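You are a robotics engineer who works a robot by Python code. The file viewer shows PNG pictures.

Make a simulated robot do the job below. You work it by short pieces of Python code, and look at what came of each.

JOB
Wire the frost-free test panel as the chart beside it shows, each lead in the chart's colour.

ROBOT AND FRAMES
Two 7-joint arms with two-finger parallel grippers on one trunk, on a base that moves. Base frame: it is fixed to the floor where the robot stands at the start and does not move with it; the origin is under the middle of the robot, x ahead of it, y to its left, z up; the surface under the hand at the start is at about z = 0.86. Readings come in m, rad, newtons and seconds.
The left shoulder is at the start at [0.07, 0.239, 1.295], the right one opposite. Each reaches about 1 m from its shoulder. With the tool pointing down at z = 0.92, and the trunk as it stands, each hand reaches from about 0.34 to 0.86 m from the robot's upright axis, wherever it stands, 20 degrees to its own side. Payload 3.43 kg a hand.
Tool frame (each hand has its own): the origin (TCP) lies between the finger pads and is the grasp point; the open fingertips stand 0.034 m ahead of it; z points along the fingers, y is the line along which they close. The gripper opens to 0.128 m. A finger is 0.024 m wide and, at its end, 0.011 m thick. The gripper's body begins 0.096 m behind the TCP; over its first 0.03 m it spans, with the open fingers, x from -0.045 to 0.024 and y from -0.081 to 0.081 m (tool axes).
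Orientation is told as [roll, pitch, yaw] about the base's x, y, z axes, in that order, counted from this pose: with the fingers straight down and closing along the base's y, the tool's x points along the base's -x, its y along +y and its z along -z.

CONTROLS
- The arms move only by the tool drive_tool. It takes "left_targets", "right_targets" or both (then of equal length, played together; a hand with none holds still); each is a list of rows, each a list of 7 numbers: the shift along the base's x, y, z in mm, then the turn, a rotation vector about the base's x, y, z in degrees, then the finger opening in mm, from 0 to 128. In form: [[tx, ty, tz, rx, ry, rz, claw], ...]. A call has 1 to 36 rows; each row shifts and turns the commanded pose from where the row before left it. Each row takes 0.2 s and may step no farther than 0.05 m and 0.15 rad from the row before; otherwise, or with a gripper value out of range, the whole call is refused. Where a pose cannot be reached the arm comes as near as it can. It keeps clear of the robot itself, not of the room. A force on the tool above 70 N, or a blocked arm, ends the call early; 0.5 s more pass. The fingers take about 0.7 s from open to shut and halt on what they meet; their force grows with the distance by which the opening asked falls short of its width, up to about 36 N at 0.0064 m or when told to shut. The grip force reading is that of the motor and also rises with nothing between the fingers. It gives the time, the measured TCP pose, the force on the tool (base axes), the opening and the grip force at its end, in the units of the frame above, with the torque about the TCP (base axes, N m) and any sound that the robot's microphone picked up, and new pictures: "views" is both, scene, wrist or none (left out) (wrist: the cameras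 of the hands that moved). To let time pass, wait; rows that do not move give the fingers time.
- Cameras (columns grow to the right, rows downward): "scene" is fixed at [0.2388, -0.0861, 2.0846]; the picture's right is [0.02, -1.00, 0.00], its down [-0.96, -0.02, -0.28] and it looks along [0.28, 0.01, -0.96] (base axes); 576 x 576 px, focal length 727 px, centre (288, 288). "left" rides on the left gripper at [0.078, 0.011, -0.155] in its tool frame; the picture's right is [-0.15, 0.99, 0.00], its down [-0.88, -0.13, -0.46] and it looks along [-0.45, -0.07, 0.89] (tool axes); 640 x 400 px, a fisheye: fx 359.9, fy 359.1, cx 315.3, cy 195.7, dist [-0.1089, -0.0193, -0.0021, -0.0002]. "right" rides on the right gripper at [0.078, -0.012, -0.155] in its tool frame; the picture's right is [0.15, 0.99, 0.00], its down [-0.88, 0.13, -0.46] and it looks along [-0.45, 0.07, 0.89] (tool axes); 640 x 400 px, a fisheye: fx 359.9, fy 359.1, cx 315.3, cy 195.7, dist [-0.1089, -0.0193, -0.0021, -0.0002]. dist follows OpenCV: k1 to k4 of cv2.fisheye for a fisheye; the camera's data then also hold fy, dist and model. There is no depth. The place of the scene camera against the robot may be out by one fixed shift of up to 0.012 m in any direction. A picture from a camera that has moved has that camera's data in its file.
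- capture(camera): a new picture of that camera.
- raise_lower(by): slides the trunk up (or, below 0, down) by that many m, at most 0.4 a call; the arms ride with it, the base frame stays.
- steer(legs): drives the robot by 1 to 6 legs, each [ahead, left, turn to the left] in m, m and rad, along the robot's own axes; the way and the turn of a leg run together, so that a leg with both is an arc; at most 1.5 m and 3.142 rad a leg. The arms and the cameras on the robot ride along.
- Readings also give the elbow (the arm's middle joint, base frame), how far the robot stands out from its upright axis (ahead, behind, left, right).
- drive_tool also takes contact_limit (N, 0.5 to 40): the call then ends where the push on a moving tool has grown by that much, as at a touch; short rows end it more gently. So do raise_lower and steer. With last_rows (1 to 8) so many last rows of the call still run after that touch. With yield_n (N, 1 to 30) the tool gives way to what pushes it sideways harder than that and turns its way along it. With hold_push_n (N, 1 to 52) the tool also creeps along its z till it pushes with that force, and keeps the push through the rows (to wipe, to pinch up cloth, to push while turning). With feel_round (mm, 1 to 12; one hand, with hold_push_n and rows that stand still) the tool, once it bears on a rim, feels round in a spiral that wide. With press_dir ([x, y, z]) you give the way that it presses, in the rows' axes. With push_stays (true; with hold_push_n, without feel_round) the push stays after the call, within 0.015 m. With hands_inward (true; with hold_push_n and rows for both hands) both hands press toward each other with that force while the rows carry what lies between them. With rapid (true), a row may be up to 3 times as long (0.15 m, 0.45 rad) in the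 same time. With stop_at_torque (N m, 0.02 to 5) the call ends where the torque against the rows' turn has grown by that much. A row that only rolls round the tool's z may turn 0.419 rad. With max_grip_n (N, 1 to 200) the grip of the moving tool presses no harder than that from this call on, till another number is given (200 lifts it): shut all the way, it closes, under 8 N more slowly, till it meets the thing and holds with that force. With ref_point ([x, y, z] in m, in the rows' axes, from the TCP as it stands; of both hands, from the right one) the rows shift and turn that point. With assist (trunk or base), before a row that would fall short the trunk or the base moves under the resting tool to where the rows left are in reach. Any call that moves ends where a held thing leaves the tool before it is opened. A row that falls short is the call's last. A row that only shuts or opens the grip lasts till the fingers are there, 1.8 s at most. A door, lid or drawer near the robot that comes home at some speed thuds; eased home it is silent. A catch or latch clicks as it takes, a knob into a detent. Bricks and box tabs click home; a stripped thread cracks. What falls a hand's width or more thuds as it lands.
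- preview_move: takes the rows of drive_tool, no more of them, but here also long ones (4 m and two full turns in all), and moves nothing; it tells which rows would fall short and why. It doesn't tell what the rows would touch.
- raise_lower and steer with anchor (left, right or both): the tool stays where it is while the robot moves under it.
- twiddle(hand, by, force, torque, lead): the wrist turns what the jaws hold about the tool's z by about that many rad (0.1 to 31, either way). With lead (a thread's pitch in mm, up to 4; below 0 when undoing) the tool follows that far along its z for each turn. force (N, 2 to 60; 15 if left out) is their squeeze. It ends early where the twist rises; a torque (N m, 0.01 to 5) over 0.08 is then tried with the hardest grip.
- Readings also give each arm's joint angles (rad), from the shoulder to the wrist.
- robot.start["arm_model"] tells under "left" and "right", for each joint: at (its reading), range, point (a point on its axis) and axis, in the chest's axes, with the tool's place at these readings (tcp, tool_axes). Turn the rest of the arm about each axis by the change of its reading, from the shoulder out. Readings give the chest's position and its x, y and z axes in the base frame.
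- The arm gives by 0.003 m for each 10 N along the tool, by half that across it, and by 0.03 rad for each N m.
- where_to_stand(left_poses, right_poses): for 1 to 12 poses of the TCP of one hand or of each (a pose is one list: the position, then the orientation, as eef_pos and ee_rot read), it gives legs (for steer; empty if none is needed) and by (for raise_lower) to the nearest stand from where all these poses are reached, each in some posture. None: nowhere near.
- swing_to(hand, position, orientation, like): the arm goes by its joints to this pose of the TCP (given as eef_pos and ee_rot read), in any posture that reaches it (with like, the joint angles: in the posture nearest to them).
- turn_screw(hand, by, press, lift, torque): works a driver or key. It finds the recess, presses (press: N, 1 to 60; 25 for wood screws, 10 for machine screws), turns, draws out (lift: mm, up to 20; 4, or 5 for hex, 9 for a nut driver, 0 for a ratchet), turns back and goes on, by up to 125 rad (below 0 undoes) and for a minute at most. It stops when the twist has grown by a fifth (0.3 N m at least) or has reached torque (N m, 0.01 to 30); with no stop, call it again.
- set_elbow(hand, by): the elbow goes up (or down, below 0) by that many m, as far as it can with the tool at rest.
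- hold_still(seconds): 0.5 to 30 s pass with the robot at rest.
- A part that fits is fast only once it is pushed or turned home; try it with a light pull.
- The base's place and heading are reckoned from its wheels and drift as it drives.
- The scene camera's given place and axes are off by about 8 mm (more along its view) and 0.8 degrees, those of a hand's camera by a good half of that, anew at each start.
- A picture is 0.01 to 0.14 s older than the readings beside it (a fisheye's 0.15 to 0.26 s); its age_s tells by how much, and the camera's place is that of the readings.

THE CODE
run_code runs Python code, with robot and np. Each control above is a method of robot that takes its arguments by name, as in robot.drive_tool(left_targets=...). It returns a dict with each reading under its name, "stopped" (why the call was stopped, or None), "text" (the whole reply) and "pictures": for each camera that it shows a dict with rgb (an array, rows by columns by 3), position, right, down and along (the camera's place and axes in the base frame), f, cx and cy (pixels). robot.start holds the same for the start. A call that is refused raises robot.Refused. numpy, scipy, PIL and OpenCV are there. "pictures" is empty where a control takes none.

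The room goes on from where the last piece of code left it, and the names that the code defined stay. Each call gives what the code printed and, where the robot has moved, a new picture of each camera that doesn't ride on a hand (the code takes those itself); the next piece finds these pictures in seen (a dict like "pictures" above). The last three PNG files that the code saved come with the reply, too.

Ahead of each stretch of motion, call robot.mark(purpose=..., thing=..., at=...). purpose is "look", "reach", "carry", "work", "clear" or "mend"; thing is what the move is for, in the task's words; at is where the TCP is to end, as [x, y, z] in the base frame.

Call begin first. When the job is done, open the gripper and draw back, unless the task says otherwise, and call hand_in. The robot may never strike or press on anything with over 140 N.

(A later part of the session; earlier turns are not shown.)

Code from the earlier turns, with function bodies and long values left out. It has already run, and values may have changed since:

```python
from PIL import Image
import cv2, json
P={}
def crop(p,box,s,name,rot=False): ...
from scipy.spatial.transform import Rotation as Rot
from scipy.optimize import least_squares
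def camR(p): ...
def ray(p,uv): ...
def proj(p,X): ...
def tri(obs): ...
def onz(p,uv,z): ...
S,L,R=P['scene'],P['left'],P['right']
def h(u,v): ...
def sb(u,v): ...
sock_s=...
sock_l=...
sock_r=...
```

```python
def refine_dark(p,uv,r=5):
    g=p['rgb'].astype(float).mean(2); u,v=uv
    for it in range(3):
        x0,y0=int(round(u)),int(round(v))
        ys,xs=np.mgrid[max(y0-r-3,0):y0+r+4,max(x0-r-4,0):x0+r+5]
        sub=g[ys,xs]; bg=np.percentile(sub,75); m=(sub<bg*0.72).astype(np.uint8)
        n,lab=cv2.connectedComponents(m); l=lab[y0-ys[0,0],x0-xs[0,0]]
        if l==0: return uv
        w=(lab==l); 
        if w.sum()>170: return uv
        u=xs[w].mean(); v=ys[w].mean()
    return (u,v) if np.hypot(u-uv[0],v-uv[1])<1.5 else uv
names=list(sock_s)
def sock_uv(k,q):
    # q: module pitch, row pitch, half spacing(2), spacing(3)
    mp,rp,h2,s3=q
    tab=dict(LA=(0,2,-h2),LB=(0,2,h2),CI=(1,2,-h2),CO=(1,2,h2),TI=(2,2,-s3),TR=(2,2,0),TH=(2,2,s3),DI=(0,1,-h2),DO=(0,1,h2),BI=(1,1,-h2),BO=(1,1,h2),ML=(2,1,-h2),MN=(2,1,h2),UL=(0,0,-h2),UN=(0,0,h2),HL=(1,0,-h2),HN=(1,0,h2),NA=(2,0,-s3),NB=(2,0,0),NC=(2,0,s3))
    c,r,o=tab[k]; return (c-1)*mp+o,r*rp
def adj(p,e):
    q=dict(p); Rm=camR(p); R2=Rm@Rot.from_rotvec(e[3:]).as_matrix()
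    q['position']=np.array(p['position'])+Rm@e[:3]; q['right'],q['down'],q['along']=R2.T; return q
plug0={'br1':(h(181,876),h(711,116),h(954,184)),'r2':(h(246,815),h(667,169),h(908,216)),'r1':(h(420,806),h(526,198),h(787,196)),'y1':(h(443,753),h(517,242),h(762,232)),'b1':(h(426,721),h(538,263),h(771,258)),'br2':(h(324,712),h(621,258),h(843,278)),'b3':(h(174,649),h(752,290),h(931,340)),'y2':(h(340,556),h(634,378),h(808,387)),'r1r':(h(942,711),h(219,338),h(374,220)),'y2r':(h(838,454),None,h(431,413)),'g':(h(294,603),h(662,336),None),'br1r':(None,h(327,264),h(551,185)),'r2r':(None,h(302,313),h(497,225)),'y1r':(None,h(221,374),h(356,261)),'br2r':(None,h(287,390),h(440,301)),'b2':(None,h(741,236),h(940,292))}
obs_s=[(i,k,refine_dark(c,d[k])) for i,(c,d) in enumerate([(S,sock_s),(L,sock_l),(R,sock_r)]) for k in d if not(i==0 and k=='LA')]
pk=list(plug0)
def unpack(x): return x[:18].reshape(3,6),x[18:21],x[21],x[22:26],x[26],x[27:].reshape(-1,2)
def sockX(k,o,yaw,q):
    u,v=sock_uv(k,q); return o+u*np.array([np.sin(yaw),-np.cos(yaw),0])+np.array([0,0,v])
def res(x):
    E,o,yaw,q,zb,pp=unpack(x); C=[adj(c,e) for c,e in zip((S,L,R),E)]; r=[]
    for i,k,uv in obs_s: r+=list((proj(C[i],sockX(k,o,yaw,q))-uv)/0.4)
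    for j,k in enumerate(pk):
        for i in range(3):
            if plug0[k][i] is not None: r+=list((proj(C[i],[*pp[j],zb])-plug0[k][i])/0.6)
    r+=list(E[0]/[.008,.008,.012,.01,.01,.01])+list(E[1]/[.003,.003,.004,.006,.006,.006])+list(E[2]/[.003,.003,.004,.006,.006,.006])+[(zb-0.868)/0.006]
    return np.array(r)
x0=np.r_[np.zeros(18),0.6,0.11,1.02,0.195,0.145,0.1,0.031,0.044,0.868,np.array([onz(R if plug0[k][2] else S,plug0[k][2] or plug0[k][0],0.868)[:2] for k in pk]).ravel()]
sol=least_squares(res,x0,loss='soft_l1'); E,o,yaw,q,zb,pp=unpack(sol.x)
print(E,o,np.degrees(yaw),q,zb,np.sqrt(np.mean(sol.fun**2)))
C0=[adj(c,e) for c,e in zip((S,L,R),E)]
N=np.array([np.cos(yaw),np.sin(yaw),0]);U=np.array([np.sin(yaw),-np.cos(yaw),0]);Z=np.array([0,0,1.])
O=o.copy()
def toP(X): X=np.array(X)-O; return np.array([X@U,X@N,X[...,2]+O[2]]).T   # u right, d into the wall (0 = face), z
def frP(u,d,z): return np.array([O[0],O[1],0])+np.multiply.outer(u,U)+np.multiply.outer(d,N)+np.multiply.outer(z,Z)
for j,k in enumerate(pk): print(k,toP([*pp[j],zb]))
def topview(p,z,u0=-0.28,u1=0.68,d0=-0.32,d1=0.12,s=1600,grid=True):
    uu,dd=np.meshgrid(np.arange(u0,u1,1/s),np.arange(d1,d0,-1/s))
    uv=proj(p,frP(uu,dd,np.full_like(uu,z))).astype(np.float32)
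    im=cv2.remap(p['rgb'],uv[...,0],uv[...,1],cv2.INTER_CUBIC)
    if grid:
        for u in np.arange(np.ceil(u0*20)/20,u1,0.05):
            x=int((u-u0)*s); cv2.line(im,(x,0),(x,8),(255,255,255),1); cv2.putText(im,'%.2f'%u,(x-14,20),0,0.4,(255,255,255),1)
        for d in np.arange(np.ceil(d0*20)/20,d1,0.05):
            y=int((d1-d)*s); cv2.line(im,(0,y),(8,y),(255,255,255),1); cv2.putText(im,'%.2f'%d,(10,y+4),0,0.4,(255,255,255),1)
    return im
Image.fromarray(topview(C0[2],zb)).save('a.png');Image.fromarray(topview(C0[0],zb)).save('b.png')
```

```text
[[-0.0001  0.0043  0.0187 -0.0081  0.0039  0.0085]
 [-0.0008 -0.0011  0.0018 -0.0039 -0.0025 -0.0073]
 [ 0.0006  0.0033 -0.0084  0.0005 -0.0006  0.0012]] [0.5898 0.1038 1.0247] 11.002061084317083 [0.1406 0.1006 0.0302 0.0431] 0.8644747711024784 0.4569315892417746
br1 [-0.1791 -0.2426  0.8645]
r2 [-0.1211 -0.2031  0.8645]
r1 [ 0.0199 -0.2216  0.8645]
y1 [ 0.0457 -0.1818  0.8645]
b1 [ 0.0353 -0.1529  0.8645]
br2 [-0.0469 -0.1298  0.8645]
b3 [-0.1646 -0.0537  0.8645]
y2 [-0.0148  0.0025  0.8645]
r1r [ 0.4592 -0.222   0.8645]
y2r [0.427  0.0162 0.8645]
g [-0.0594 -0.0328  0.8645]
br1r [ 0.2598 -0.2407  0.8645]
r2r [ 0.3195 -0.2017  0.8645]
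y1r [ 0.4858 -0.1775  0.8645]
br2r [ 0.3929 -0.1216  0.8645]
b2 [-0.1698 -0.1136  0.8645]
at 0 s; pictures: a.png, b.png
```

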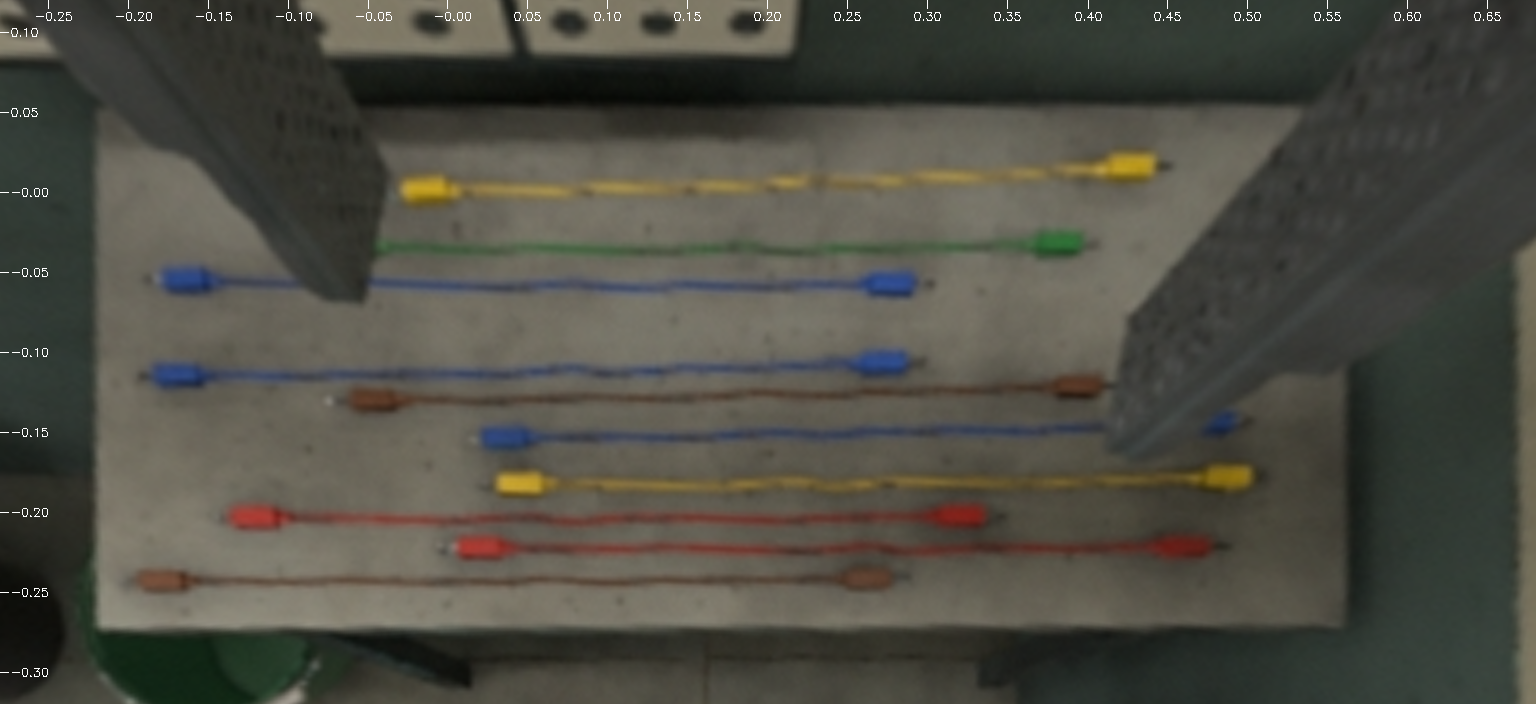

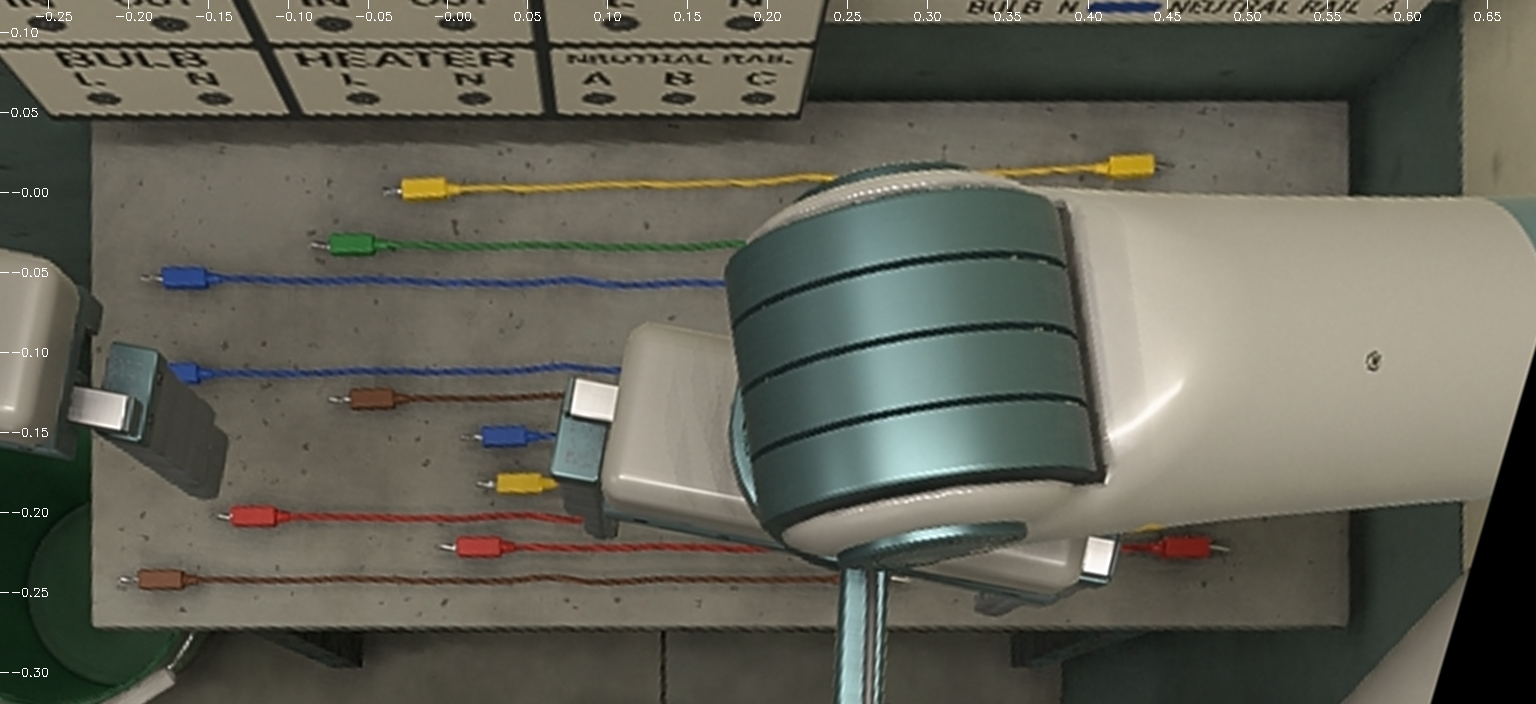

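```python
AM=robot.start['arm_model']
CH=dict(p=np.array(robot.start['chest position']),R=np.array(robot.start['chest axes']).T)
def fk(hand,q,ch=None):
    ch=ch or CH; m=AM[hand]; Rm=np.eye(3); t=np.zeros(3); pts=[];axs=[]
    for i in range(7):
        p=np.array(m['point'][i]);a=np.array(m['axis'][i]);a=a/np.linalg.norm(a)
        pts.append(Rm@p+t);axs.append(Rm@a)
        Ri=Rot.from_rotvec(a*(q[i]-m['at'][i])).as_matrix()
        t=Rm@(p-Ri@p)+t; Rm=Rm@Ri
    tcp=Rm@np.array(m['tcp'])+t; T=Rm@np.array(m['tool_axes']).T
    return ch['R']@tcp+ch['p'],ch['R']@T,np.array(pts)@ch['R'].T+ch['p'],np.array(axs)@ch['R'].T
R0=np.diag([-1.,1,-1])
def rpy2R(r): return Rot.from_euler('xyz',r).as_matrix()@R0
def R2rpy(M): return Rot.from_matrix(M@R0).as_euler('xyz')
for hd in('left','right'):
    p,T,pts,_=fk(hd,robot.start[hd+'_joint angles']); print(p,robot.start[hd+'_eef_pos'],R2rpy(T),pts[3],robot.start[hd+'_elbow'])
def plugR(ax,a,lean=0):
    # tool axes for a plug whose pin points along ax (level); a tilt from the vertical; lean: roll about ax
    ax=np.array(ax,float);ax/=np.linalg.norm(ax); a=np.radians(a)
    y=np.cross(Z,ax); y/=np.linalg.norm(y); up=np.cross(ax,y)
    z=np.sin(a)*ax-np.cos(a)*up; x=np.cross(y,z)
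    return Rot.from_rotvec(ax*np.radians(lean)).as_matrix()@np.array([x,y,z]).T
def ik(hand,p,T,q0,w=0.02,elbow=None):
    rg=np.array(AM[hand]['range'])
    def f(q):
        P_,T_,pts,_=fk(hand,q)
        r=np.r_[(P_-p)*10,Rot.from_matrix(T_@T.T).as_rotvec()*3,w*(q-q0)]
        return r
    s=least_squares(f,np.clip(q0,rg[:,0]+1e-3,rg[:,1]-1e-3),bounds=(rg[:,0],rg[:,1]))
    return s.x,np.linalg.norm(s.fun[:3])/10,np.linalg.norm(s.fun[3:6])/3
def track(hand,q,poses,n=12,verbose=True):
    q=np.array(q,float);p0,T0,_,_=fk(hand,q)
    for nm,p,T in poses:
        rv=Rot.from_matrix(T@T0.T).as_rotvec(); worst=0; um=-9
        for s in np.linspace(0,1,n+1)[1:]:
            q,e1,e2=ik(hand,p0+(p-p0)*s,Rot.from_rotvec(rv*s).as_matrix()@T0,q); worst=max(worst,e1+e2*0.1)
            um=max(um,toP(fk(hand,q)[2][3])[0])
        pts=fk(hand,q)[2]
        if verbose: print(hand,nm,np.round(q,2),'err %.4f'%worst,'elbow',np.round(toP(pts[3]),2),'wrist',np.round(toP(pts[5]),2),'umax %.2f'%um)
        p0,T0=p,T
    return q
PL=dict(y2=((-0.015,0.002),(0.427,0.016)),g=((-0.059,-0.033),(0.381,-0.032)),b3=((-0.165,-0.054),(0.276,-0.057)),b2=((-0.170,-0.114),(0.271,-0.106)),br2=((-0.047,-0.130),(0.393,-0.122)),b1=((0.035,-0.153),(0.476,-0.143)),y1=((0.046,-0.182),(0.486,-0.178)),r2=((-0.121,-0.203),(0.320,-0.202)),r1=((0.020,-0.222),(0.459,-0.222)),br1=((-0.179,-0.243),(0.260,-0.241)))
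q=np.array([0.1406,0.1006,0.0302,0.0431]); Q=q.copy()
def SK(k): u,v=sock_uv(k,Q); return frP(u,0,O[2]+v)
def tp(X,T): return X-0.025*T[:,2]
for hd,i,ax in(('left',0,-U),('right',1,U)):
    sg=1 if hd=='left' else -1
    ps=[]
    for ld,ln,sk in (('y2',30,None),('g',20,None),('b3',10,('UN','NA')),('b2',0,('HN','NB')),('b1',0,('MN','NC')),('br2',0,('LA','DI')),('r1',0,('CO','TI')),('br1',0,('LB','CI'))):
        T=plugR(ax,30,-sg*ln); ps.append((ld,tp(frP(*PL[ld][i],zb),T),T))
        if sk: T=plugR(N,30); ps.append((sk[i],tp(SK(sk[i])-0.015*N,T),T))
    print(toP(O+ps[0][2][:,2])-toP(O))
    track(hd,robot.start[hd+'_joint angles'],ps)
```

```text
[0.3227 0.1566 1.413 ] [0.3274, 0.158, 1.4121] [-0.0021 -0.0028  0.0016] [0.3158 0.4809 1.5518] [0.3131, 0.4792, 1.5504]
[ 0.3353 -0.1254  1.42  ] [0.3398, -0.1255, 1.4179] [ 0.0012 -0.0038 -0.0002] [ 0.4117 -0.411   1.4918] [0.411, -0.4125, 1.491]
[-0.5    0.433 -0.75 ]
left y2 [ 0.94  0.25 -1.38  1.64  0.41 -2.01  3.  ] err 0.0504 elbow [-0.24 -0.13  1.05] wrist [ 0.09 -0.08  1.05] umax -0.24
left g [ 0.99  0.37 -1.41  1.75  0.68 -2.01  3.  ] err 0.0541 elbow [-0.29 -0.12  1.07] wrist [ 0.05 -0.08  1.07] umax -0.24
left b3 [ 1.02  0.61 -1.44  1.93  0.88 -2.01  3.  ] err 0.0527 elbow [-0.39 -0.13  1.11] wrist [-0.05 -0.07  1.08] umax -0.30
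left UN [ 1.56  0.79 -1.71  2.36  0.95 -1.59  1.79] err 0.0149 elbow [-0.44 -0.11  1.29] wrist [-0.11 -0.15  1.25] umax -0.37
left b2 [ 1.02  0.64 -1.46  1.98  1.08 -2.01  3.  ] err 0.0399 elbow [-0.4  -0.13  1.11] wrist [-0.06 -0.09  1.08] umax -0.37
left HN [ 1.57  0.41 -1.7   2.15  1.01 -1.65  1.93] err 0.0264 elbow [-0.29 -0.06  1.29] wrist [ 0.03 -0.15  1.25] umax -0.29
left b1 [ 1.08  0.1  -1.53  1.5   1.16 -2.01  3.  ] err 0.0818 elbow [-0.17 -0.11  1.1 ] wrist [ 0.16 -0.09  1.07] umax -0.17
left MN [ 1.71  0.09 -1.58  1.81  1.21 -1.71  1.88] err 0.0624 elbow [-0.16 -0.07  1.36] wrist [ 0.17 -0.15  1.35] umax -0.13
left br2 [ 1.06  0.34 -1.49  1.73  1.13 -2.01  3.  ] err 0.0683 elbow [-0.27 -0.11  1.1 ] wrist [ 0.06 -0.08  1.07] umax -0.16
left LA [ 1.86  0.94 -1.4   2.31  1.45 -1.74  1.52] err 0.0526 elbow [-0.5  -0.16  1.38] wrist [-0.17 -0.15  1.45] umax -0.28
left r1 [ 0.98  0.17 -1.48  1.67  1.12 -2.01  3.  ] err 0.1210 elbow [-0.21 -0.13  1.06] wrist [ 0.13 -0.13  1.05] umax -0.21
left CO [ 1.84  0.41 -1.43  2.06  1.4  -1.81  1.79] err 0.1028 elbow [-0.3  -0.07  1.41] wrist [ 0.03 -0.15  1.45] umax -0.18
left br1 [ 0.71  0.78 -1.28  2.3   0.93 -2.01  3.  ] err 0.0953 elbow [-0.47 -0.22  1.05] wrist [-0.13 -0.19  1.07] umax -0.28
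left LB [ 1.87  0.77 -1.42  2.27  1.44 -1.76  1.64] err 0.0847 elbow [-0.44 -0.12  1.4 ] wrist [-0.11 -0.15  1.45] umax -0.36
[ 0.5    0.433 -0.75 ]
right y2 [ 1.1   0.69 -1.55  1.78 -2.69  1.57 -0.42] err 0.0000 elbow [ 0.54 -0.32  1.14] wrist [ 0.3  -0.1   1.06] umax 0.58
right g [ 1.11  0.64 -1.54  1.86 -2.54  1.75 -0.44] err 0.0000 elbow [ 0.52 -0.3   1.13] wrist [ 0.25 -0.11  1.08] umax 0.54
right b3 [ 1.1   0.41 -1.52  1.8  -2.37  1.96 -0.39] err 0.0000 elbow [ 0.45 -0.25  1.11] wrist [ 0.15 -0.1   1.09] umax 0.52
right NA [ 1.49  0.35 -1.61  2.07 -2.19  1.53 -1.6 ] err 0.0000 elbow [ 0.43 -0.19  1.26] wrist [ 0.1  -0.15  1.25] umax 0.44
right b2 [ 1.13  0.41 -1.57  1.84 -2.18  2.01 -0.36] err 0.0000 elbow [ 0.45 -0.24  1.12] wrist [ 0.14 -0.11  1.09] umax 0.45
right NB [ 1.52  0.46 -1.64  2.1  -2.18  1.47 -1.64] err 0.0000 elbow [ 0.47 -0.22  1.27] wrist [ 0.14 -0.15  1.25] umax 0.47
right b1 [ 1.18  0.86 -1.62  1.95 -2.25  1.77 -0.63] err 0.0000 elbow [ 0.59 -0.36  1.18] wrist [ 0.35 -0.14  1.09] umax 0.59
right NC [ 1.52  0.56 -1.64  2.13 -2.18  1.42 -1.71] err 0.0000 elbow [ 0.51 -0.24  1.27] wrist [ 0.18 -0.15  1.25] umax 0.58
right br2 [ 1.16  0.68 -1.59  1.92 -2.22  1.88 -0.51] err 0.0000 elbow [ 0.54 -0.3   1.15] wrist [ 0.26 -0.12  1.09] umax 0.54
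right DI [ 1.61 -0.29 -1.46  1.55 -2.06  1.7  -1.56] err 0.0000 elbow [ 0.17 -0.15  1.32] wrist [-0.17 -0.15  1.35] umax 0.52
right r1 [ 1.19  0.94 -1.73  2.18 -2.26  1.8  -0.44] err 0.0000 elbow [ 0.61 -0.39  1.19] wrist [ 0.33 -0.22  1.09] umax 0.61
right TI [ 1.78  0.34 -1.37  1.99 -1.8   1.68 -1.71] err 0.0000 elbow [ 0.43 -0.2   1.39] wrist [ 0.1  -0.15  1.45] umax 0.60
right br1 [ 1.2   0.45 -1.82  2.22 -2.05  1.99  0.09] err 0.0000 elbow [ 0.46 -0.24  1.14] wrist [ 0.13 -0.24  1.09] umax 0.46
right CI [ 1.82  0.04 -1.4   1.8  -1.81  1.68 -1.6 ] err 0.0000 elbow [ 0.3  -0.17  1.41] wrist [-0.03 -0.15  1.45] umax 0.44
at 0 s; pictures: none, as the robot has not moved
```

```python
def ik_sw(hand,p,T,sw,q0,ch):
    # sw: swivel of the elbow, 0 = up, 90 = outward
    rg=np.array(AM[hand]['range']); sg=1 if hand=='left' else -1
    def f(q):
        P_,T_,pts,_=fk(hand,q,ch)
        return np.r_[(P_-p)*10,Rot.from_matrix(T_@T.T).as_rotvec()*3,0.3*np.radians(swivel(hand,pts)-sw)]
    s=least_squares(f,np.clip(q0,rg[:,0]+1e-3,rg[:,1]-1e-3),bounds=(rg[:,0],rg[:,1]))
    return s.x,np.linalg.norm(s.fun)
def swivel(hand,pts):
    sg=1 if hand=='left' else -1
    a=pts[5]-pts[1];a/=np.linalg.norm(a); up=Z-a*(a@Z);up/=np.linalg.norm(up); out=sg*np.cross(up,a); e=pts[3]-pts[1]
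    return np.degrees(np.arctan2(e@out,e@up))
for dz in (0,0.14):
  ch=dict(p=CH['p']+[0,0,dz],R=CH['R']); print('dz',dz)
  for hd,i,ax,q0 in(('left',0,-U,[1.1,.6,-1.5,1.8,2.4,1.7,0.4]),('right',1,U,[1.1,.6,-1.5,1.8,-2.4,1.7,-.4])):
    sg=1 if hd=='left' else -1
    ps=[]
    for ld,ln in (('y2',33 if hd=='left' else 15),('b3',10),('y1',0),('br1',0)):
        T=plugR(ax,30,-sg*ln); ps.append((ld,tp(frP(*PL[ld][i],zb),T),T))
    for sk in (('UN','MN','LA') if hd=='left' else ('NC','DI','TH')):
        T=plugR(N,30); ps.append((sk,tp(SK(sk)-0.015*N,T),T))
    for nm,p,T in ps:
        for sw in (30,60,90):
            qq,e=ik_sw(hd,p,T,sw,np.array(q0),ch); pts=fk(hd,qq,ch)[2]
            print(hd,nm,sw,np.round(qq,2),'e %.2f'%e,np.round(toP(pts[3]),2))
```

```text
dz 0
left y2 30 [ 0.4  -0.09 -0.67  1.7   2.48  2.01 -0.89] e 0.74 [-0.14 -0.31  0.91]
left y2 60 [ 0.39 -0.1  -0.66  1.7   2.46  2.01 -0.91] e 0.59 [-0.13 -0.31  0.91]
left y2 90 [ 0.39 -0.12 -0.64  1.7   2.44  2.01 -0.93] e 0.43 [-0.13 -0.32  0.91]
left b3 30 [ 0.19 -0.05 -0.26  1.98  2.47  2.   -1.44] e 0.99 [-0.18 -0.38  0.88]
left b3 60 [ 0.18 -0.05 -0.26  1.99  2.48  2.   -1.44] e 0.88 [-0.18 -0.38  0.88]
left b3 90 [ 0.18 -0.05 -0.26  1.99  2.48  2.   -1.44] e 0.78 [-0.18 -0.38  0.88]
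left y1 30 [-0.01 -0.4  -0.52  1.88  2.17  2.01 -1.34] e 1.39 [-0.05 -0.5   0.91]
left y1 60 [-0.01 -0.4  -0.52  1.89  2.17  2.01 -1.34] e 1.51 [-0.05 -0.5   0.91]
left y1 90 [ 0.08 -0.07 -0.71  1.98  2.68  2.   -0.96] e 1.75 [-0.17 -0.44  0.87]
left br1 30 [-0.19 -0.4  -0.2   2.36  2.01  2.01 -1.89] e 0.98 [-0.07 -0.56  0.9 ]
left br1 60 [-0.3   0.13 -0.4   2.43  2.59  2.01 -1.28] e 1.42 [-0.29 -0.57  0.88]
left br1 90 [-0.31  0.13 -0.39  2.43  2.59  2.01 -1.28] e 1.36 [-0.29 -0.57  0.88]
left UN 30 [ 1.67  0.9  -2.57  2.51  2.86  1.3  -0.78] e 1.89 [-0.5  -0.14  1.3 ]
left UN 60 [ 1.67  0.9  -2.57  2.51  2.86  1.29 -0.78] e 1.89 [-0.5  -0.14  1.3 ]
left UN 90 [ 1.67  0.9  -2.57  2.51  2.86  1.29 -0.78] e 1.90 [-0.5  -0.15  1.3 ]
left MN 30 [ 0.68 -0.4  -0.55  1.84  2.71  2.01 -2.59] e 1.14 [-0.   -0.26  1.01]
left MN 60 [ 0.68 -0.4  -0.55  1.84  2.71  2.01 -2.6 ] e 1.05 [-0.   -0.26  1.01]
left MN 90 [ 0.67 -0.4  -0.54  1.85  2.71  2.01 -2.6 ] e 0.96 [-0.   -0.26  1.01]
left LA 30 [ 2.    1.13 -2.57  2.51  2.86  1.05 -0.89] e 2.76 [-0.57 -0.22  1.35]
left LA 60 [ 2.    1.14 -2.57  2.51  2.86  1.05 -0.89] e 2.75 [-0.57 -0.23  1.35]
left LA 90 [ 2.01  1.14 -2.57  2.51  2.86  1.04 -0.89] e 2.76 [-0.57 -0.23  1.35]
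right y2 30 [ 1.76  0.34 -2.57  1.63 -1.95  1.03 -0.19] e 0.05 [ 0.44 -0.2   1.35]
right y2 60 [ 1.59  0.51 -2.21  1.63 -2.11  1.29 -0.33] e 0.00 [ 0.49 -0.23  1.28]
right y2 90 [ 1.22  0.62 -1.61  1.63 -2.4   1.61 -0.6 ] e 0.00 [ 0.52 -0.28  1.17]
right b3 30 [ 1.81  0.05 -2.57  1.8  -1.76  1.09  0.06] e 0.03 [ 0.32 -0.16  1.37]
right b3 60 [ 1.61  0.26 -2.23  1.8  -1.95  1.43 -0.05] e 0.00 [ 0.4  -0.18  1.29]
right b3 90 [ 1.26  0.41 -1.73  1.8  -2.23  1.83 -0.27] e 0.00 [ 0.45 -0.22  1.17]
right y1 30 [ 1.8   0.66 -2.57  2.04 -2.03  1.24 -0.25] e 0.08 [ 0.55 -0.28  1.35]
right y1 60 [ 1.64  0.8  -2.3   2.04 -2.09  1.44 -0.36] e 0.00 [ 0.58 -0.32  1.29]
right y1 90 [ 1.06  0.94 -1.5   2.04 -2.31  1.83 -0.65] e 0.00 [ 0.6  -0.4   1.16]
right br1 30 [ 1.8   0.02 -2.57  2.22 -1.79  1.13  0.38] e 0.04 [ 0.31 -0.16  1.37]
right br1 60 [ 1.6   0.24 -2.3   2.22 -1.87  1.49  0.29] e 0.00 [ 0.4  -0.18  1.29]
right br1 90 [ 1.22  0.45 -1.84  2.22 -2.03  1.96  0.1 ] e 0.00 [ 0.46 -0.24  1.15]
right NC 30 [ 2.21  0.16 -2.57  2.13 -2.2   0.63 -1.09] e 0.01 [ 0.36 -0.23  1.53]
right NC 60 [ 1.93  0.44 -2.16  2.13 -2.11  1.03 -1.44] e 0.00 [ 0.46 -0.23  1.42]
right NC 90 [ 1.49  0.56 -1.61  2.13 -2.18  1.45 -1.72] e 0.00 [ 0.51 -0.24  1.26]
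right DI 30 [ 2.25 -0.4  -2.06  1.55 -1.42  0.94 -1.43] e 0.03 [ 0.11 -0.24  1.52]
right DI 60 [ 1.98 -0.31 -1.81  1.55 -1.7   1.27 -1.42] e 0.00 [ 0.15 -0.18  1.45]
right DI 90 [ 1.65 -0.28 -1.49  1.55 -2.02  1.66 -1.54] e 0.00 [ 0.17 -0.15  1.33]
right TH 30 [ 2.61  0.24 -2.48  2.05 -1.32  0.6  -1.87] e 0.00 [ 0.36 -0.36  1.64]
right TH 60 [ 2.28  0.48 -2.02  2.05 -1.57  1.08 -1.79] e 0.00 [ 0.47 -0.31  1.54]
right TH 90 [ 1.84  0.55 -1.45  2.05 -1.75  1.57 -1.83] e 0.00 [ 0.5  -0.25  1.4 ]
dz 0.14
left y2 30 [ 0.5   0.07 -1.04  1.4   2.86  1.89 -0.37] e 0.61 [-0.19 -0.27  1.07]
left y2 60 [ 0.5   0.07 -1.03  1.4   2.86  1.89 -0.38] e 0.45 [-0.19 -0.27  1.07]
left y2 90 [ 0.5   0.06 -1.03  1.4   2.86  1.89 -0.38] e 0.30 [-0.19 -0.27  1.07]
left b3 30 [ 0.25  0.17 -0.55  1.69  2.86  2.01 -0.95] e 0.68 [-0.26 -0.34  1.03]
left b3 60 [ 0.25  0.17 -0.54  1.69  2.86  2.01 -0.96] e 0.53 [-0.26 -0.34  1.03]
left b3 90 [ 0.25  0.17 -0.54  1.69  2.86  2.01 -0.96] e 0.38 [-0.26 -0.34  1.03]
left y1 30 [ 0.09 -0.4  -0.44  1.51  2.35  2.01 -1.1 ] e 0.99 [-0.04 -0.46  1.05]
left y1 60 [ 0.08 -0.4  -0.44  1.52  2.35  2.01 -1.1 ] e 1.15 [-0.04 -0.46  1.05]
left y1 90 [ 0.08 -0.4  -0.44  1.52  2.35  2.01 -1.1 ] e 1.30 [-0.04 -0.46  1.05]
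left br1 30 [-0.2   0.09 -0.42  2.06  2.66  2.01 -1.15] e 0.90 [-0.27 -0.53  1.01]
left br1 60 [-0.2   0.09 -0.43  2.06  2.65  2.01 -1.13] e 0.76 [-0.27 -0.53  1.01]
left br1 90 [-0.2   0.09 -0.41  2.08  2.66  2.01 -1.15] e 0.64 [-0.27 -0.54  1.01]
left UN 30 [ 1.5   0.79 -2.57  2.29  2.86  1.19 -0.67] e 1.47 [-0.46 -0.12  1.39]
left UN 60 [ 1.5   0.79 -2.57  2.29  2.86  1.19 -0.67] e 1.47 [-0.46 -0.12  1.39]
left UN 90 [ 1.51  0.79 -2.57  2.3   2.86  1.19 -0.67] e 1.48 [-0.46 -0.12  1.39]
left MN 30 [ 0.59 -0.27 -0.7   1.78  2.86  2.01 -2.37] e 0.77 [-0.05 -0.27  1.11]
left MN 60 [ 0.59 -0.27 -0.69  1.78  2.86  2.01 -2.38] e 0.62 [-0.05 -0.27  1.11]
left MN 90 [ 0.54 -0.34 -0.62  1.79  2.76  2.01 -2.49] e 0.48 [-0.03 -0.29  1.11]
left LA 30 [ 1.77  1.08 -2.57  2.51  2.86  1.18 -0.9 ] e 2.05 [-0.55 -0.2   1.45]
left LA 60 [ 1.77  1.08 -2.57  2.51  2.86  1.18 -0.9 ] e 2.04 [-0.55 -0.2   1.45]
left LA 90 [ 1.77  1.08 -2.57  2.51  2.86  1.18 -0.9 ] e 2.05 [-0.55 -0.2   1.45]
right y2 30 [ 1.47  0.27 -2.57  1.35 -2.06  0.94 -0.15] e 0.04 [ 0.41 -0.19  1.37]
right y2 60 [ 1.32  0.42 -2.2   1.35 -2.25  1.15 -0.32] e 0.00 [ 0.46 -0.23  1.32]
right y2 90 [ 1.02  0.51 -1.62  1.35 -2.55  1.4  -0.59] e 0.00 [ 0.48 -0.29  1.23]
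right b3 30 [ 1.49  0.04 -2.57  1.53 -1.93  1.09  0.06] e 0.06 [ 0.32 -0.16  1.37]
right b3 60 [ 1.36  0.19 -2.3   1.53 -2.1   1.31 -0.05] e 0.00 [ 0.37 -0.18  1.32]
right b3 90 [ 1.06  0.34 -1.8   1.53 -2.41  1.62 -0.3 ] e 0.00 [ 0.42 -0.24  1.23]
right y1 30 [ 1.49  0.56 -2.57  1.77 -2.17  1.11 -0.17] e 0.06 [ 0.52 -0.25  1.38]
right y1 60 [ 1.3   0.73 -2.21  1.77 -2.28  1.33 -0.35] e 0.00 [ 0.56 -0.31  1.32]
right y1 90 [ 0.81  0.83 -1.48  1.77 -2.53  1.63 -0.68] e 0.00 [ 0.57 -0.4   1.22]
right br1 30 [ 1.44  0.07 -2.57  1.94 -2.    1.23  0.34] e 0.09 [ 0.33 -0.16  1.35]
right br1 60 [ 1.35  0.19 -2.41  1.94 -2.07  1.4   0.25] e 0.00 [ 0.38 -0.19  1.32]
right br1 90 [ 1.02  0.41 -1.95  1.94 -2.3   1.79 -0.01] e 0.00 [ 0.44 -0.27  1.21]
right NC 30 [ 1.86  0.17 -2.57  2.01 -2.5   0.78 -0.94] e 0.04 [ 0.37 -0.18  1.53]
right NC 60 [ 1.66  0.39 -2.25  2.01 -2.43  1.   -1.3 ] e 0.00 [ 0.45 -0.2   1.45]
right NC 90 [ 1.26  0.54 -1.71  2.01 -2.47  1.32 -1.71] e 0.00 [ 0.5  -0.26  1.31]
right DI 30 [ 1.87 -0.4  -2.08  1.55 -1.83  1.06 -1.24] e 0.12 [ 0.12 -0.17  1.53]
right DI 60 [ 1.78 -0.37 -2.    1.54 -1.9   1.17 -1.28] e 0.00 [ 0.13 -0.16  1.5 ]
right DI 90 [ 1.46 -0.28 -1.69  1.54 -2.2   1.53 -1.47] e 0.00 [ 0.17 -0.15  1.38]
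right TH 30 [ 2.35  0.18 -2.55  2.14 -1.97  0.57 -1.27] e 0.00 [ 0.36 -0.27  1.71]
right TH 60 [ 2.05  0.46 -2.11  2.14 -1.95  1.03 -1.53] e 0.00 [ 0.47 -0.25  1.6 ]
right TH 90 [ 1.6   0.56 -1.56  2.14 -2.05  1.49 -1.74] e 0.00 [ 0.51 -0.24  1.45]
at 0 s; pictures: none, as the robot has not moved
```

```python
def mkch(du,dd,dth,dz):
    Rz=Rot.from_euler('z',dth,degrees=True).as_matrix()
    return dict(p=Rz@CH['p']+du*U+dd*N+[0,0,dz],R=Rz@CH['R'])
def keyposes(hd,a=30):
    sg=1 if hd=='left' else -1; i=0 if hd=='left' else 1; ax=-sg*U; ps=[]
    for ld,ln in (('y2',33 if hd=='left' else 15),('b3',10),('y1',0),('r1',0),('br1',0)):
        T=plugR(ax,a,-sg*ln); ps.append((ld,tp(frP(*PL[ld][i],zb),T),T))
    for sk in (('UN','ML','LA') if hd=='left' else ('NC','DO','TH')):
        T=plugR(N,a); ps.append((sk,tp(SK(sk)-0.015*N,T),T))
    return ps
for cfg in [(0,0,0,0.14),(-0.08,-0.0,0,0.14),(-0.13,0,0,0.14),(-0.1,-0.08,0,0.14),(-0.1,0,-8,0.14),(-0.1,0,11,0.14)]:
  ch=mkch(*cfg); print(cfg)
  for hd in ('left','right'):
    for nm,p,T in keyposes(hd):
        s=''
        for sw in (45,70,95):
            qq,e=ik_sw(hd,p,T,sw,np.array([1.3,.3,-2,1.7,-2.1,1.3,-.5]),ch); pts=fk(hd,qq,ch)[2]
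            s+=' | j2 %.2f j3 %.2f j4 %.2f j6 %.2f j7 %.2f e%.2f el %s'%(qq[1],qq[2],qq[3],qq[5],qq[6],e,np.round(toP(pts[3])[:2],2))
        if hd=='left' and nm in('y2','y1','r1','ML') or hd=='right' and nm in ('y2','y1','r1','DO','TH'): print(hd[0],nm,s)
```

```text
7 -0.86 e0.00 el [ 0.51 -0.49]
r DO  | j2 -0.16 j3 -2.22 j4 1.86 j6 0.94 j7 -1.11 e0.00 el [ 0.14 -0.17] | j2 -0.01 j3 -1.93 j4 1.86 j6 1.28 j7 -1.30 e0.00 el [ 0.2  -0.15] | j2 0.05 j3 -1.62 j4 1.86 j6 1.60 j7 -1.52 e0.00 el [ 0.23 -0.16]
r TH  | j2 0.48 j3 -2.47 j4 2.14 j6 0.71 j7 -1.56 e0.00 el [ 0.39 -0.3 ] | j2 0.69 j3 -2.02 j4 2.14 j6 1.10 j7 -1.76 e0.00 el [ 0.47 -0.3 ] | j2 0.75 j3 -1.45 j4 2.14 j6 1.47 j7 -1.94 e0.00 el [ 0.48 -0.3 ]
(-0.13, 0, 0, 0.14)
l y2  | j2 -0.40 j3 -2.56 j4 0.96 j6 1.33 j7 0.41 e0.01 el [-0.11 -0.16] | j2 -0.28 j3 -2.23 j4 0.96 j6 1.53 j7 0.34 e0.00 el [-0.15 -0.15] | j2 -0.20 j3 -1.87 j4 0.96 j6 1.69 j7 0.19 e0.00 el [-0.18 -0.17]
l y1  | j2 -0.40 j3 -2.24 j4 1.01 j6 1.47 j7 0.12 e0.14 el [-0.11 -0.17] | j2 -0.40 j3 -2.20 j4 0.98 j6 1.51 j7 0.11 e0.02 el [-0.11 -0.18] | j2 -0.33 j3 -1.91 j4 0.98 j6 1.71 j7 0.08 e0.00 el [-0.13 -0.19]
l r1  | j2 -0.40 j3 -2.33 j4 1.21 j6 1.38 j7 0.27 e0.10 el [-0.11 -0.16] | j2 -0.37 j3 -2.26 j4 1.20 j6 1.45 j7 0.27 e0.00 el [-0.12 -0.16] | j2 -0.27 j3 -1.94 j4 1.20 j6 1.72 j7 0.24 e0.00 el [-0.16 -0.17]
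l ML  | j2 -0.25 j3 -2.22 j4 1.58 j6 1.07 j7 -1.04 e0.00 el [-0.16 -0.13] | j2 -0.12 j3 -1.92 j4 1.58 j6 1.40 j7 -1.14 e0.00 el [-0.2  -0.09] | j2 -0.07 j3 -1.60 j4 1.58 j6 1.69 j7 -1.32 e0.00 el [-0.22 -0.08]
r y2  | j2 0.51 j3 -2.40 j4 1.22 j6 0.88 j7 -0.43 e0.00 el [ 0.37 -0.24] | j2 0.63 j3 -1.91 j4 1.22 j6 1.09 j7 -0.64 e0.00 el [ 0.4  -0.29] | j2 0.65 j3 -1.36 j4 1.22 j6 1.26 j7 -0.88 e0.00 el [ 0.39 -0.34]
r y1  | j2 0.83 j3 -2.43 j4 1.61 j6 1.04 j7 -0.52 e0.00 el [ 0.46 -0.34] | j2 0.97 j3 -1.79 j4 1.61 j6 1.30 j7 -0.77 e0.00 el [ 0.48 -0.42] | j2 0.93 j3 -1.06 j4 1.61 j6 1.50 j7 -1.06 e0.00 el [ 0.46 -0.48]
r r1  | j2 0.87 j3 -2.45 j4 1.77 j6 1.11 j7 -0.39 e0.00 el [ 0.47 -0.35] | j2 1.02 j3 -1.77 j4 1.77 j6 1.36 j7 -0.67 e0.00 el [ 0.49 -0.44] | j2 0.97 j3 -1.00 j4 1.77 j6 1.57 j7 -0.98 e0.00 el [ 0.46 -0.51]
r DO  | j2 -0.06 j3 -2.26 j4 1.95 j6 0.92 j7 -1.10 e0.00 el [ 0.13 -0.17] | j2 0.10 j3 -1.95 j4 1.95 j6 1.27 j7 -1.32 e0.00 el [ 0.2  -0.16] | j2 0.17 j3 -1.61 j4 1.95 j6 1.59 j7 -1.55 e0.00 el [ 0.23 -0.17]
r TH  | j2 0.56 j3 -2.56 j4 2.13 j6 0.65 j7 -1.68 e0.00 el [ 0.37 -0.33] | j2 0.79 j3 -2.08 j4 2.13 j6 1.04 j7 -1.88 e0.00 el [ 0.44 -0.34] | j2 0.86 j3 -1.44 j4 2.13 j6 1.42 j7 -2.05 e0.00 el [ 0.46 -0.33]
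(-0.1, -0.08, 0, 0.14)
l y2  | j2 -0.34 j3 -2.56 j4 0.76 j6 1.26 j7 0.21 e0.00 el [-0.11 -0.23] | j2 -0.24 j3 -2.18 j4 0.76 j6 1.42 j7 0.14 e0.00 el [-0.14 -0.23] | j2 -0.18 j3 -1.79 j4 0.76 j6 1.55 j7 0.01 e0.00 el [-0.16 -0.24]
l y1  | j2 -0.40 j3 -2.43 j4 0.88 j6 1.36 j7 -0.08 e0.05 el [-0.08 -0.24] | j2 -0.34 j3 -2.20 j4 0.86 j6 1.50 j7 -0.07 e0.00 el [-0.1  -0.24] | j2 -0.27 j3 -1.84 j4 0.86 j6 1.70 j7 -0.11 e0.00 el [-0.12 -0.25]
l r1  | j2 -0.40 j3 -2.52 j4 1.12 j6 1.24 j7 0.07 e0.01 el [-0.08 -0.23] | j2 -0.27 j3 -2.21 j4 1.12 j6 1.47 j7 0.11 e0.00 el [-0.12 -0.22] | j2 -0.17 j3 -1.86 j4 1.12 j6 1.72 j7 0.06 e0.00 el [-0.16 -0.23]
l ML  | j2 -0.16 j3 -2.26 j4 1.47 j6 1.00 j7 -1.23 e0.00 el [-0.16 -0.18] | j2 -0.03 j3 -1.93 j4 1.47 j6 1.31 j7 -1.33 e0.00 el [-0.21 -0.15] | j2 0.02 j3 -1.58 j4 1.47 j6 1.58 j7 -1.49 e0.00 el [-0.23 -0.15]
r y2  | j2 0.32 j3 -2.38 j4 0.85 j6 0.84 j7 -0.69 e0.00 el [ 0.33 -0.29] | j2 0.41 j3 -1.92 j4 0.85 j6 1.01 j7 -0.80 e0.00 el [ 0.35 -0.32] | j2 0.42 j3 -1.44 j4 0.85 j6 1.15 j7 -0.97 e0.00 el [ 0.35 -0.34]
r y1  | j2 0.65 j3 -2.42 j4 1.41 j6 1.01 j7 -0.61 e0.00 el [ 0.44 -0.36] | j2 0.79 j3 -1.88 j4 1.41 j6 1.27 j7 -0.80 e0.00 el [ 0.47 -0.42] | j2 0.79 j3 -1.27 j4 1.41 j6 1.48 j7 -1.04 e0.00 el [ 0.46 -0.47]
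r r1  | j2 0.68 j3 -2.45 j4 1.59 j6 1.07 j7 -0.45 e0.00 el [ 0.45 -0.37] | j2 0.84 j3 -1.89 j4 1.59 j6 1.34 j7 -0.67 e0.00 el [ 0.48 -0.44] | j2 0.84 j3 -1.24 j4 1.59 j6 1.56 j7 -0.94 e0.00 el [ 0.47 -0.5 ]
r DO  | j2 -0.13 j3 -2.26 j4 1.64 j6 0.84 j7 -1.37 e0.00 el [ 0.14 -0.24] | j2 0.01 j3 -1.93 j4 1.64 j6 1.17 j7 -1.52 e0.00 el [ 0.19 -0.23] | j2 0.07 j3 -1.59 j4 1.64 j6 1.46 j7 -1.72 e0.00 el [ 0.21 -0.24]
r TH  | j2 0.44 j3 -2.46 j4 1.87 j6 0.65 j7 -1.86 e0.00 el [ 0.36 -0.36] | j2 0.63 j3 -2.00 j4 1.87 j6 1.02 j7 -1.98 e0.00 el [ 0.43 -0.36] | j2 0.68 j3 -1.45 j4 1.87 j6 1.38 j7 -2.13 e0.00 el [ 0.45 -0.36]
(-0.1, 0, -8, 0.14)
l y2  | j2 -0.20 j3 -2.55 j4 1.23 j6 1.33 j7 0.61 e0.00 el [-0.09 -0.11] | j2 -0.04 j3 -2.19 j4 1.23 j6 1.58 j7 0.50 e0.00 el [-0.15 -0.1 ] | j2 0.06 j3 -1.81 j4 1.23 j6 1.79 j7 0.31 e0.00 el [-0.19 -0.12]
l y1  | j2 -0.35 j3 -2.54 j4 1.26 j6 1.16 j7 0.23 e0.00 el [-0.03 -0.14] | j2 -0.18 j3 -2.21 j4 1.26 j6 1.44 j7 0.29 e0.00 el [-0.09 -0.12] | j2 -0.08 j3 -1.86 j4 1.26 j6 1.72 j7 0.25 e0.00 el [-0.13 -0.13]
l r1  | j2 -0.35 j3 -2.55 j4 1.43 j6 1.10 j7 0.38 e0.00 el [-0.03 -0.14] | j2 -0.16 j3 -2.23 j4 1.43 j6 1.41 j7 0.43 e0.00 el [-0.1  -0.11] | j2 -0.04 j3 -1.90 j4 1.43 j6 1.72 j7 0.39 e0.00 el [-0.15 -0.12]
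l ML  | j2 -0.05 j3 -2.27 j4 1.80 j6 1.09 j7 -0.89 e0.00 el [-0.14 -0.09] | j2 0.10 j3 -1.95 j4 1.80 j6 1.44 j7 -1.02 e0.00 el [-0.19 -0.05] | j2 0.16 j3 -1.59 j4 1.80 j6 1.76 j7 -1.22 e0.00 el [-0.21 -0.04]
r y2  | j2 0.28 j3 -2.43 j4 1.11 j6 0.88 j7 -0.48 e0.00 el [ 0.36 -0.26] | j2 0.40 j3 -1.98 j4 1.11 j6 1.08 j7 -0.66 e0.00 el [ 0.39 -0.3 ] | j2 0.43 j3 -1.51 j4 1.11 j6 1.25 j7 -0.87 e0.00 el [ 0.39 -0.34]
r y1  | j2 0.59 j3 -2.46 j4 1.56 j6 1.04 j7 -0.51 e0.00 el [ 0.47 -0.34] | j2 0.75 j3 -1.94 j4 1.56 j6 1.31 j7 -0.74 e0.00 el [ 0.49 -0.41] | j2 0.77 j3 -1.34 j4 1.56 j6 1.52 j7 -1.00 e0.00 el [ 0.48 -0.47]
r r1  | j2 0.62 j3 -2.49 j4 1.72 j6 1.11 j7 -0.36 e0.00 el [ 0.47 -0.35] | j2 0.79 j3 -1.96 j4 1.72 j6 1.38 j7 -0.62 e0.00 el [ 0.5  -0.43] | j2 0.82 j3 -1.33 j4 1.72 j6 1.59 j7 -0.92 e0.00 el [ 0.48 -0.5 ]
r DO  | j2 -0.25 j3 -2.19 j4 1.79 j6 0.89 j7 -1.21 e0.00 el [ 0.14 -0.2 ] | j2 -0.11 j3 -1.92 j4 1.79 j6 1.23 j7 -1.40 e0.00 el [ 0.2  -0.19] | j2 -0.05 j3 -1.63 j4 1.79 j6 1.54 j7 -1.61 e0.00 el [ 0.22 -0.2 ]
r TH  | j2 0.37 j3 -2.39 j4 2.03 j6 0.67 j7 -1.71 e0.00 el [ 0.38 -0.33] | j2 0.56 j3 -1.96 j4 2.03 j6 1.05 j7 -1.87 e0.00 el [ 0.45 -0.33] | j2 0.61 j3 -1.46 j4 2.03 j6 1.42 j7 -2.04 e0.00 el [ 0.46 -0.33]
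(-0.1, 0, 11, 0.14)
l y2  | j2 -0.40 j3 -2.24 j4 0.90 j6 1.49 j7 0.24 e0.16 el [-0.16 -0.19] | j2 -0.40 j3 -2.19 j4 0.86 j6 1.52 j7 0.20 e0.04 el [-0.16 -0.19] | j2 -0.36 j3 -1.94 j4 0.84 j6 1.62 j7 0.09 e0.00 el [-0.17 -0.21]
l y1  | j2 -0.40 j3 -1.96 j4 1.03 j6 1.69 j7 0.03 e0.31 el [-0.15 -0.2 ] | j2 -0.40 j3 -1.89 j4 1.01 j6 1.74 j7 -0.00 e0.21 el [-0.15 -0.21] | j2 -0.40 j3 -1.79 j4 0.98 j6 1.81 j7 -0.05 e0.12 el [-0.15 -0.23]
l r1  | j2 -0.40 j3 -2.11 j4 1.19 j6 1.61 j7 0.18 e0.22 el [-0.16 -0.19] | j2 -0.40 j3 -2.08 j4 1.17 j6 1.65 j7 0.17 e0.10 el [-0.16 -0.2 ] | j2 -0.39 j3 -2.00 j4 1.14 j6 1.72 j7 0.14 e0.00 el [-0.16 -0.21]
l ML  | j2 -0.39 j3 -2.18 j4 1.51 j6 1.03 j7 -1.15 e0.00 el [-0.16 -0.16] | j2 -0.27 j3 -1.91 j4 1.51 j6 1.35 j7 -1.25 e0.00 el [-0.21 -0.12] | j2 -0.21 j3 -1.62 j4 1.51 j6 1.63 j7 -1.42 e0.00 el [-0.23 -0.12]
r y2  | j2 0.75 j3 -2.40 j4 1.43 j6 0.95 j7 -0.25 e0.00 el [ 0.41 -0.21] | j2 0.88 j3 -1.81 j4 1.43 j6 1.18 j7 -0.51 e0.00 el [ 0.44 -0.27] | j2 0.86 j3 -1.15 j4 1.43 j6 1.35 j7 -0.79 e0.00 el [ 0.43 -0.32]
r y1  | j2 1.07 j3 -2.39 j4 1.77 j6 1.11 j7 -0.40 e0.00 el [ 0.49 -0.31] | j2 1.18 j3 -1.47 j4 1.77 j6 1.36 j7 -0.69 e0.00 el [ 0.51 -0.4 ] | j2 1.03 j3 -0.63 j4 1.77 j6 1.56 j7 -1.00 e0.00 el [ 0.49 -0.47]
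r r1  | j2 1.10 j3 -2.39 j4 1.91 j6 1.19 j7 -0.28 e0.00 el [ 0.5  -0.33] | j2 1.21 j3 -1.39 j4 1.91 j6 1.43 j7 -0.60 e0.00 el [ 0.52 -0.42] | j2 1.02 j3 -0.55 j4 1.90 j6 1.62 j7 -0.94 e0.00 el [ 0.49 -0.5 ]
r DO  | j2 0.06 j3 -2.30 j4 2.05 j6 0.99 j7 -0.96 e0.00 el [ 0.13 -0.13] | j2 0.24 j3 -1.97 j4 2.05 j6 1.34 j7 -1.18 e0.00 el [ 0.2  -0.11] | j2 0.31 j3 -1.59 j4 2.05 j6 1.67 j7 -1.42 e0.00 el [ 0.23 -0.12]
r TH  | j2 0.81 j3 -2.57 j4 2.28 j6 0.86 j7 -1.60 e0.05 el [ 0.43 -0.29] | j2 0.97 j3 -2.23 j4 2.28 j6 1.10 j7 -1.73 e0.00 el [ 0.47 -0.29] | j2 1.06 j3 -1.41 j4 2.28 j6 1.48 j7 -1.92 e0.00 el [ 0.49 -0.29]
at 0 s; pictures: none, as the robot has not moved
```

```python
Sc,Lc,Rc=C0
print('wall/floor scene',[np.round(toP(onz(Sc,h(*s),0.0)),3) for s in [(876,830),(900,935),(925,1040)]])
print('wall/floor right',[np.round(toP(onz(Rc,h(*s),0.0)),3) for s in [(452,20),(455,120)]])
def ond(p,uv,d):
    o,r=ray(p,uv); return o+r*((frP(0,d,0)-o)@N)/(r@N)
def onu(p,uv,u):
    o,r=ray(p,uv); return o+r*((frP(u,0,0)-o)@U)/(r@U)
print('panel corners',[np.round(toP(ond(Sc,h(*s),0)),3) for s in [(607,271),(600,463),(66,553)]])
o_,r_=ray(Sc,h(589,186)); print('panel top rear',toP(onz(Sc,h(589,186),toP(ond(Sc,h(607,271),0))[2])))
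print('chart',[np.round(toP(ond(Sc,h(*s),0.058)),3) for s in [(611,180),(1004,328),(606,398)]], 'corner',toP(ond(Sc,h(1032,311),0.062)))
print('bucket',[np.round(onz(Sc,h(*s),0.28),3) for s in [(213,910),(100,1002),(190,965)]])
print('base',[np.round(onz(Sc,h(*s),0.25),3) for s in [(410,948),(597,948),(270,1095),(727,1095)]])
print('legs',[np.round(toP(onz(Sc,h(*s),0.0)),3) for s in [(343,917),(835,822)]])
print('bucket tri',tri([(Sc,h(170,975)),(Lc,h(763,38)),(Rc,h(903,108))]))
crop(S,(0,380,400,576),4,'a.png'); crop(S,(376,130,576,576),3,'b.png')
```

```text
wall/floor scene [array([ 0.573, -0.257,  0.   ]), array([ 0.572, -0.402,  0.   ]), array([ 0.573, -0.543,  0.   ])]
wall/floor right [array([ 0.567, -0.511,  0.   ]), array([ 0.574, -0.263,  0.   ])]
panel corners [array([ 0.208, -0.   ,  1.313]), array([0.21 , 0.   , 0.992]), array([-0.206, -0.   ,  0.997])]
panel top rear [0.2079 0.0553 1.3129]
chart [array([0.221, 0.058, 1.311]), array([0.554, 0.058, 0.984]), array([0.226, 0.058, 0.98 ])] corner [0.5733 0.062  1.    ]
bucket [array([0.316, 0.347, 0.28 ]), array([0.209, 0.472, 0.28 ]), array([0.252, 0.37 , 0.28 ])]
base [array([0.275, 0.113, 0.25 ]), array([ 0.277, -0.113,  0.25 ]), array([0.105, 0.271, 0.25 ]), array([ 0.111, -0.268,  0.25 ])]
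legs [array([-0.18, -0.24,  0.  ]), array([ 0.519, -0.235,  0.   ])]
bucket tri (array([0.2362, 0.4122, 0.2157]), [array([-1.1,  1.7]), array([-0.2,  1.2]), array([-0.1, -0.2])])
at 0 s; pictures: a.png, b.png
```

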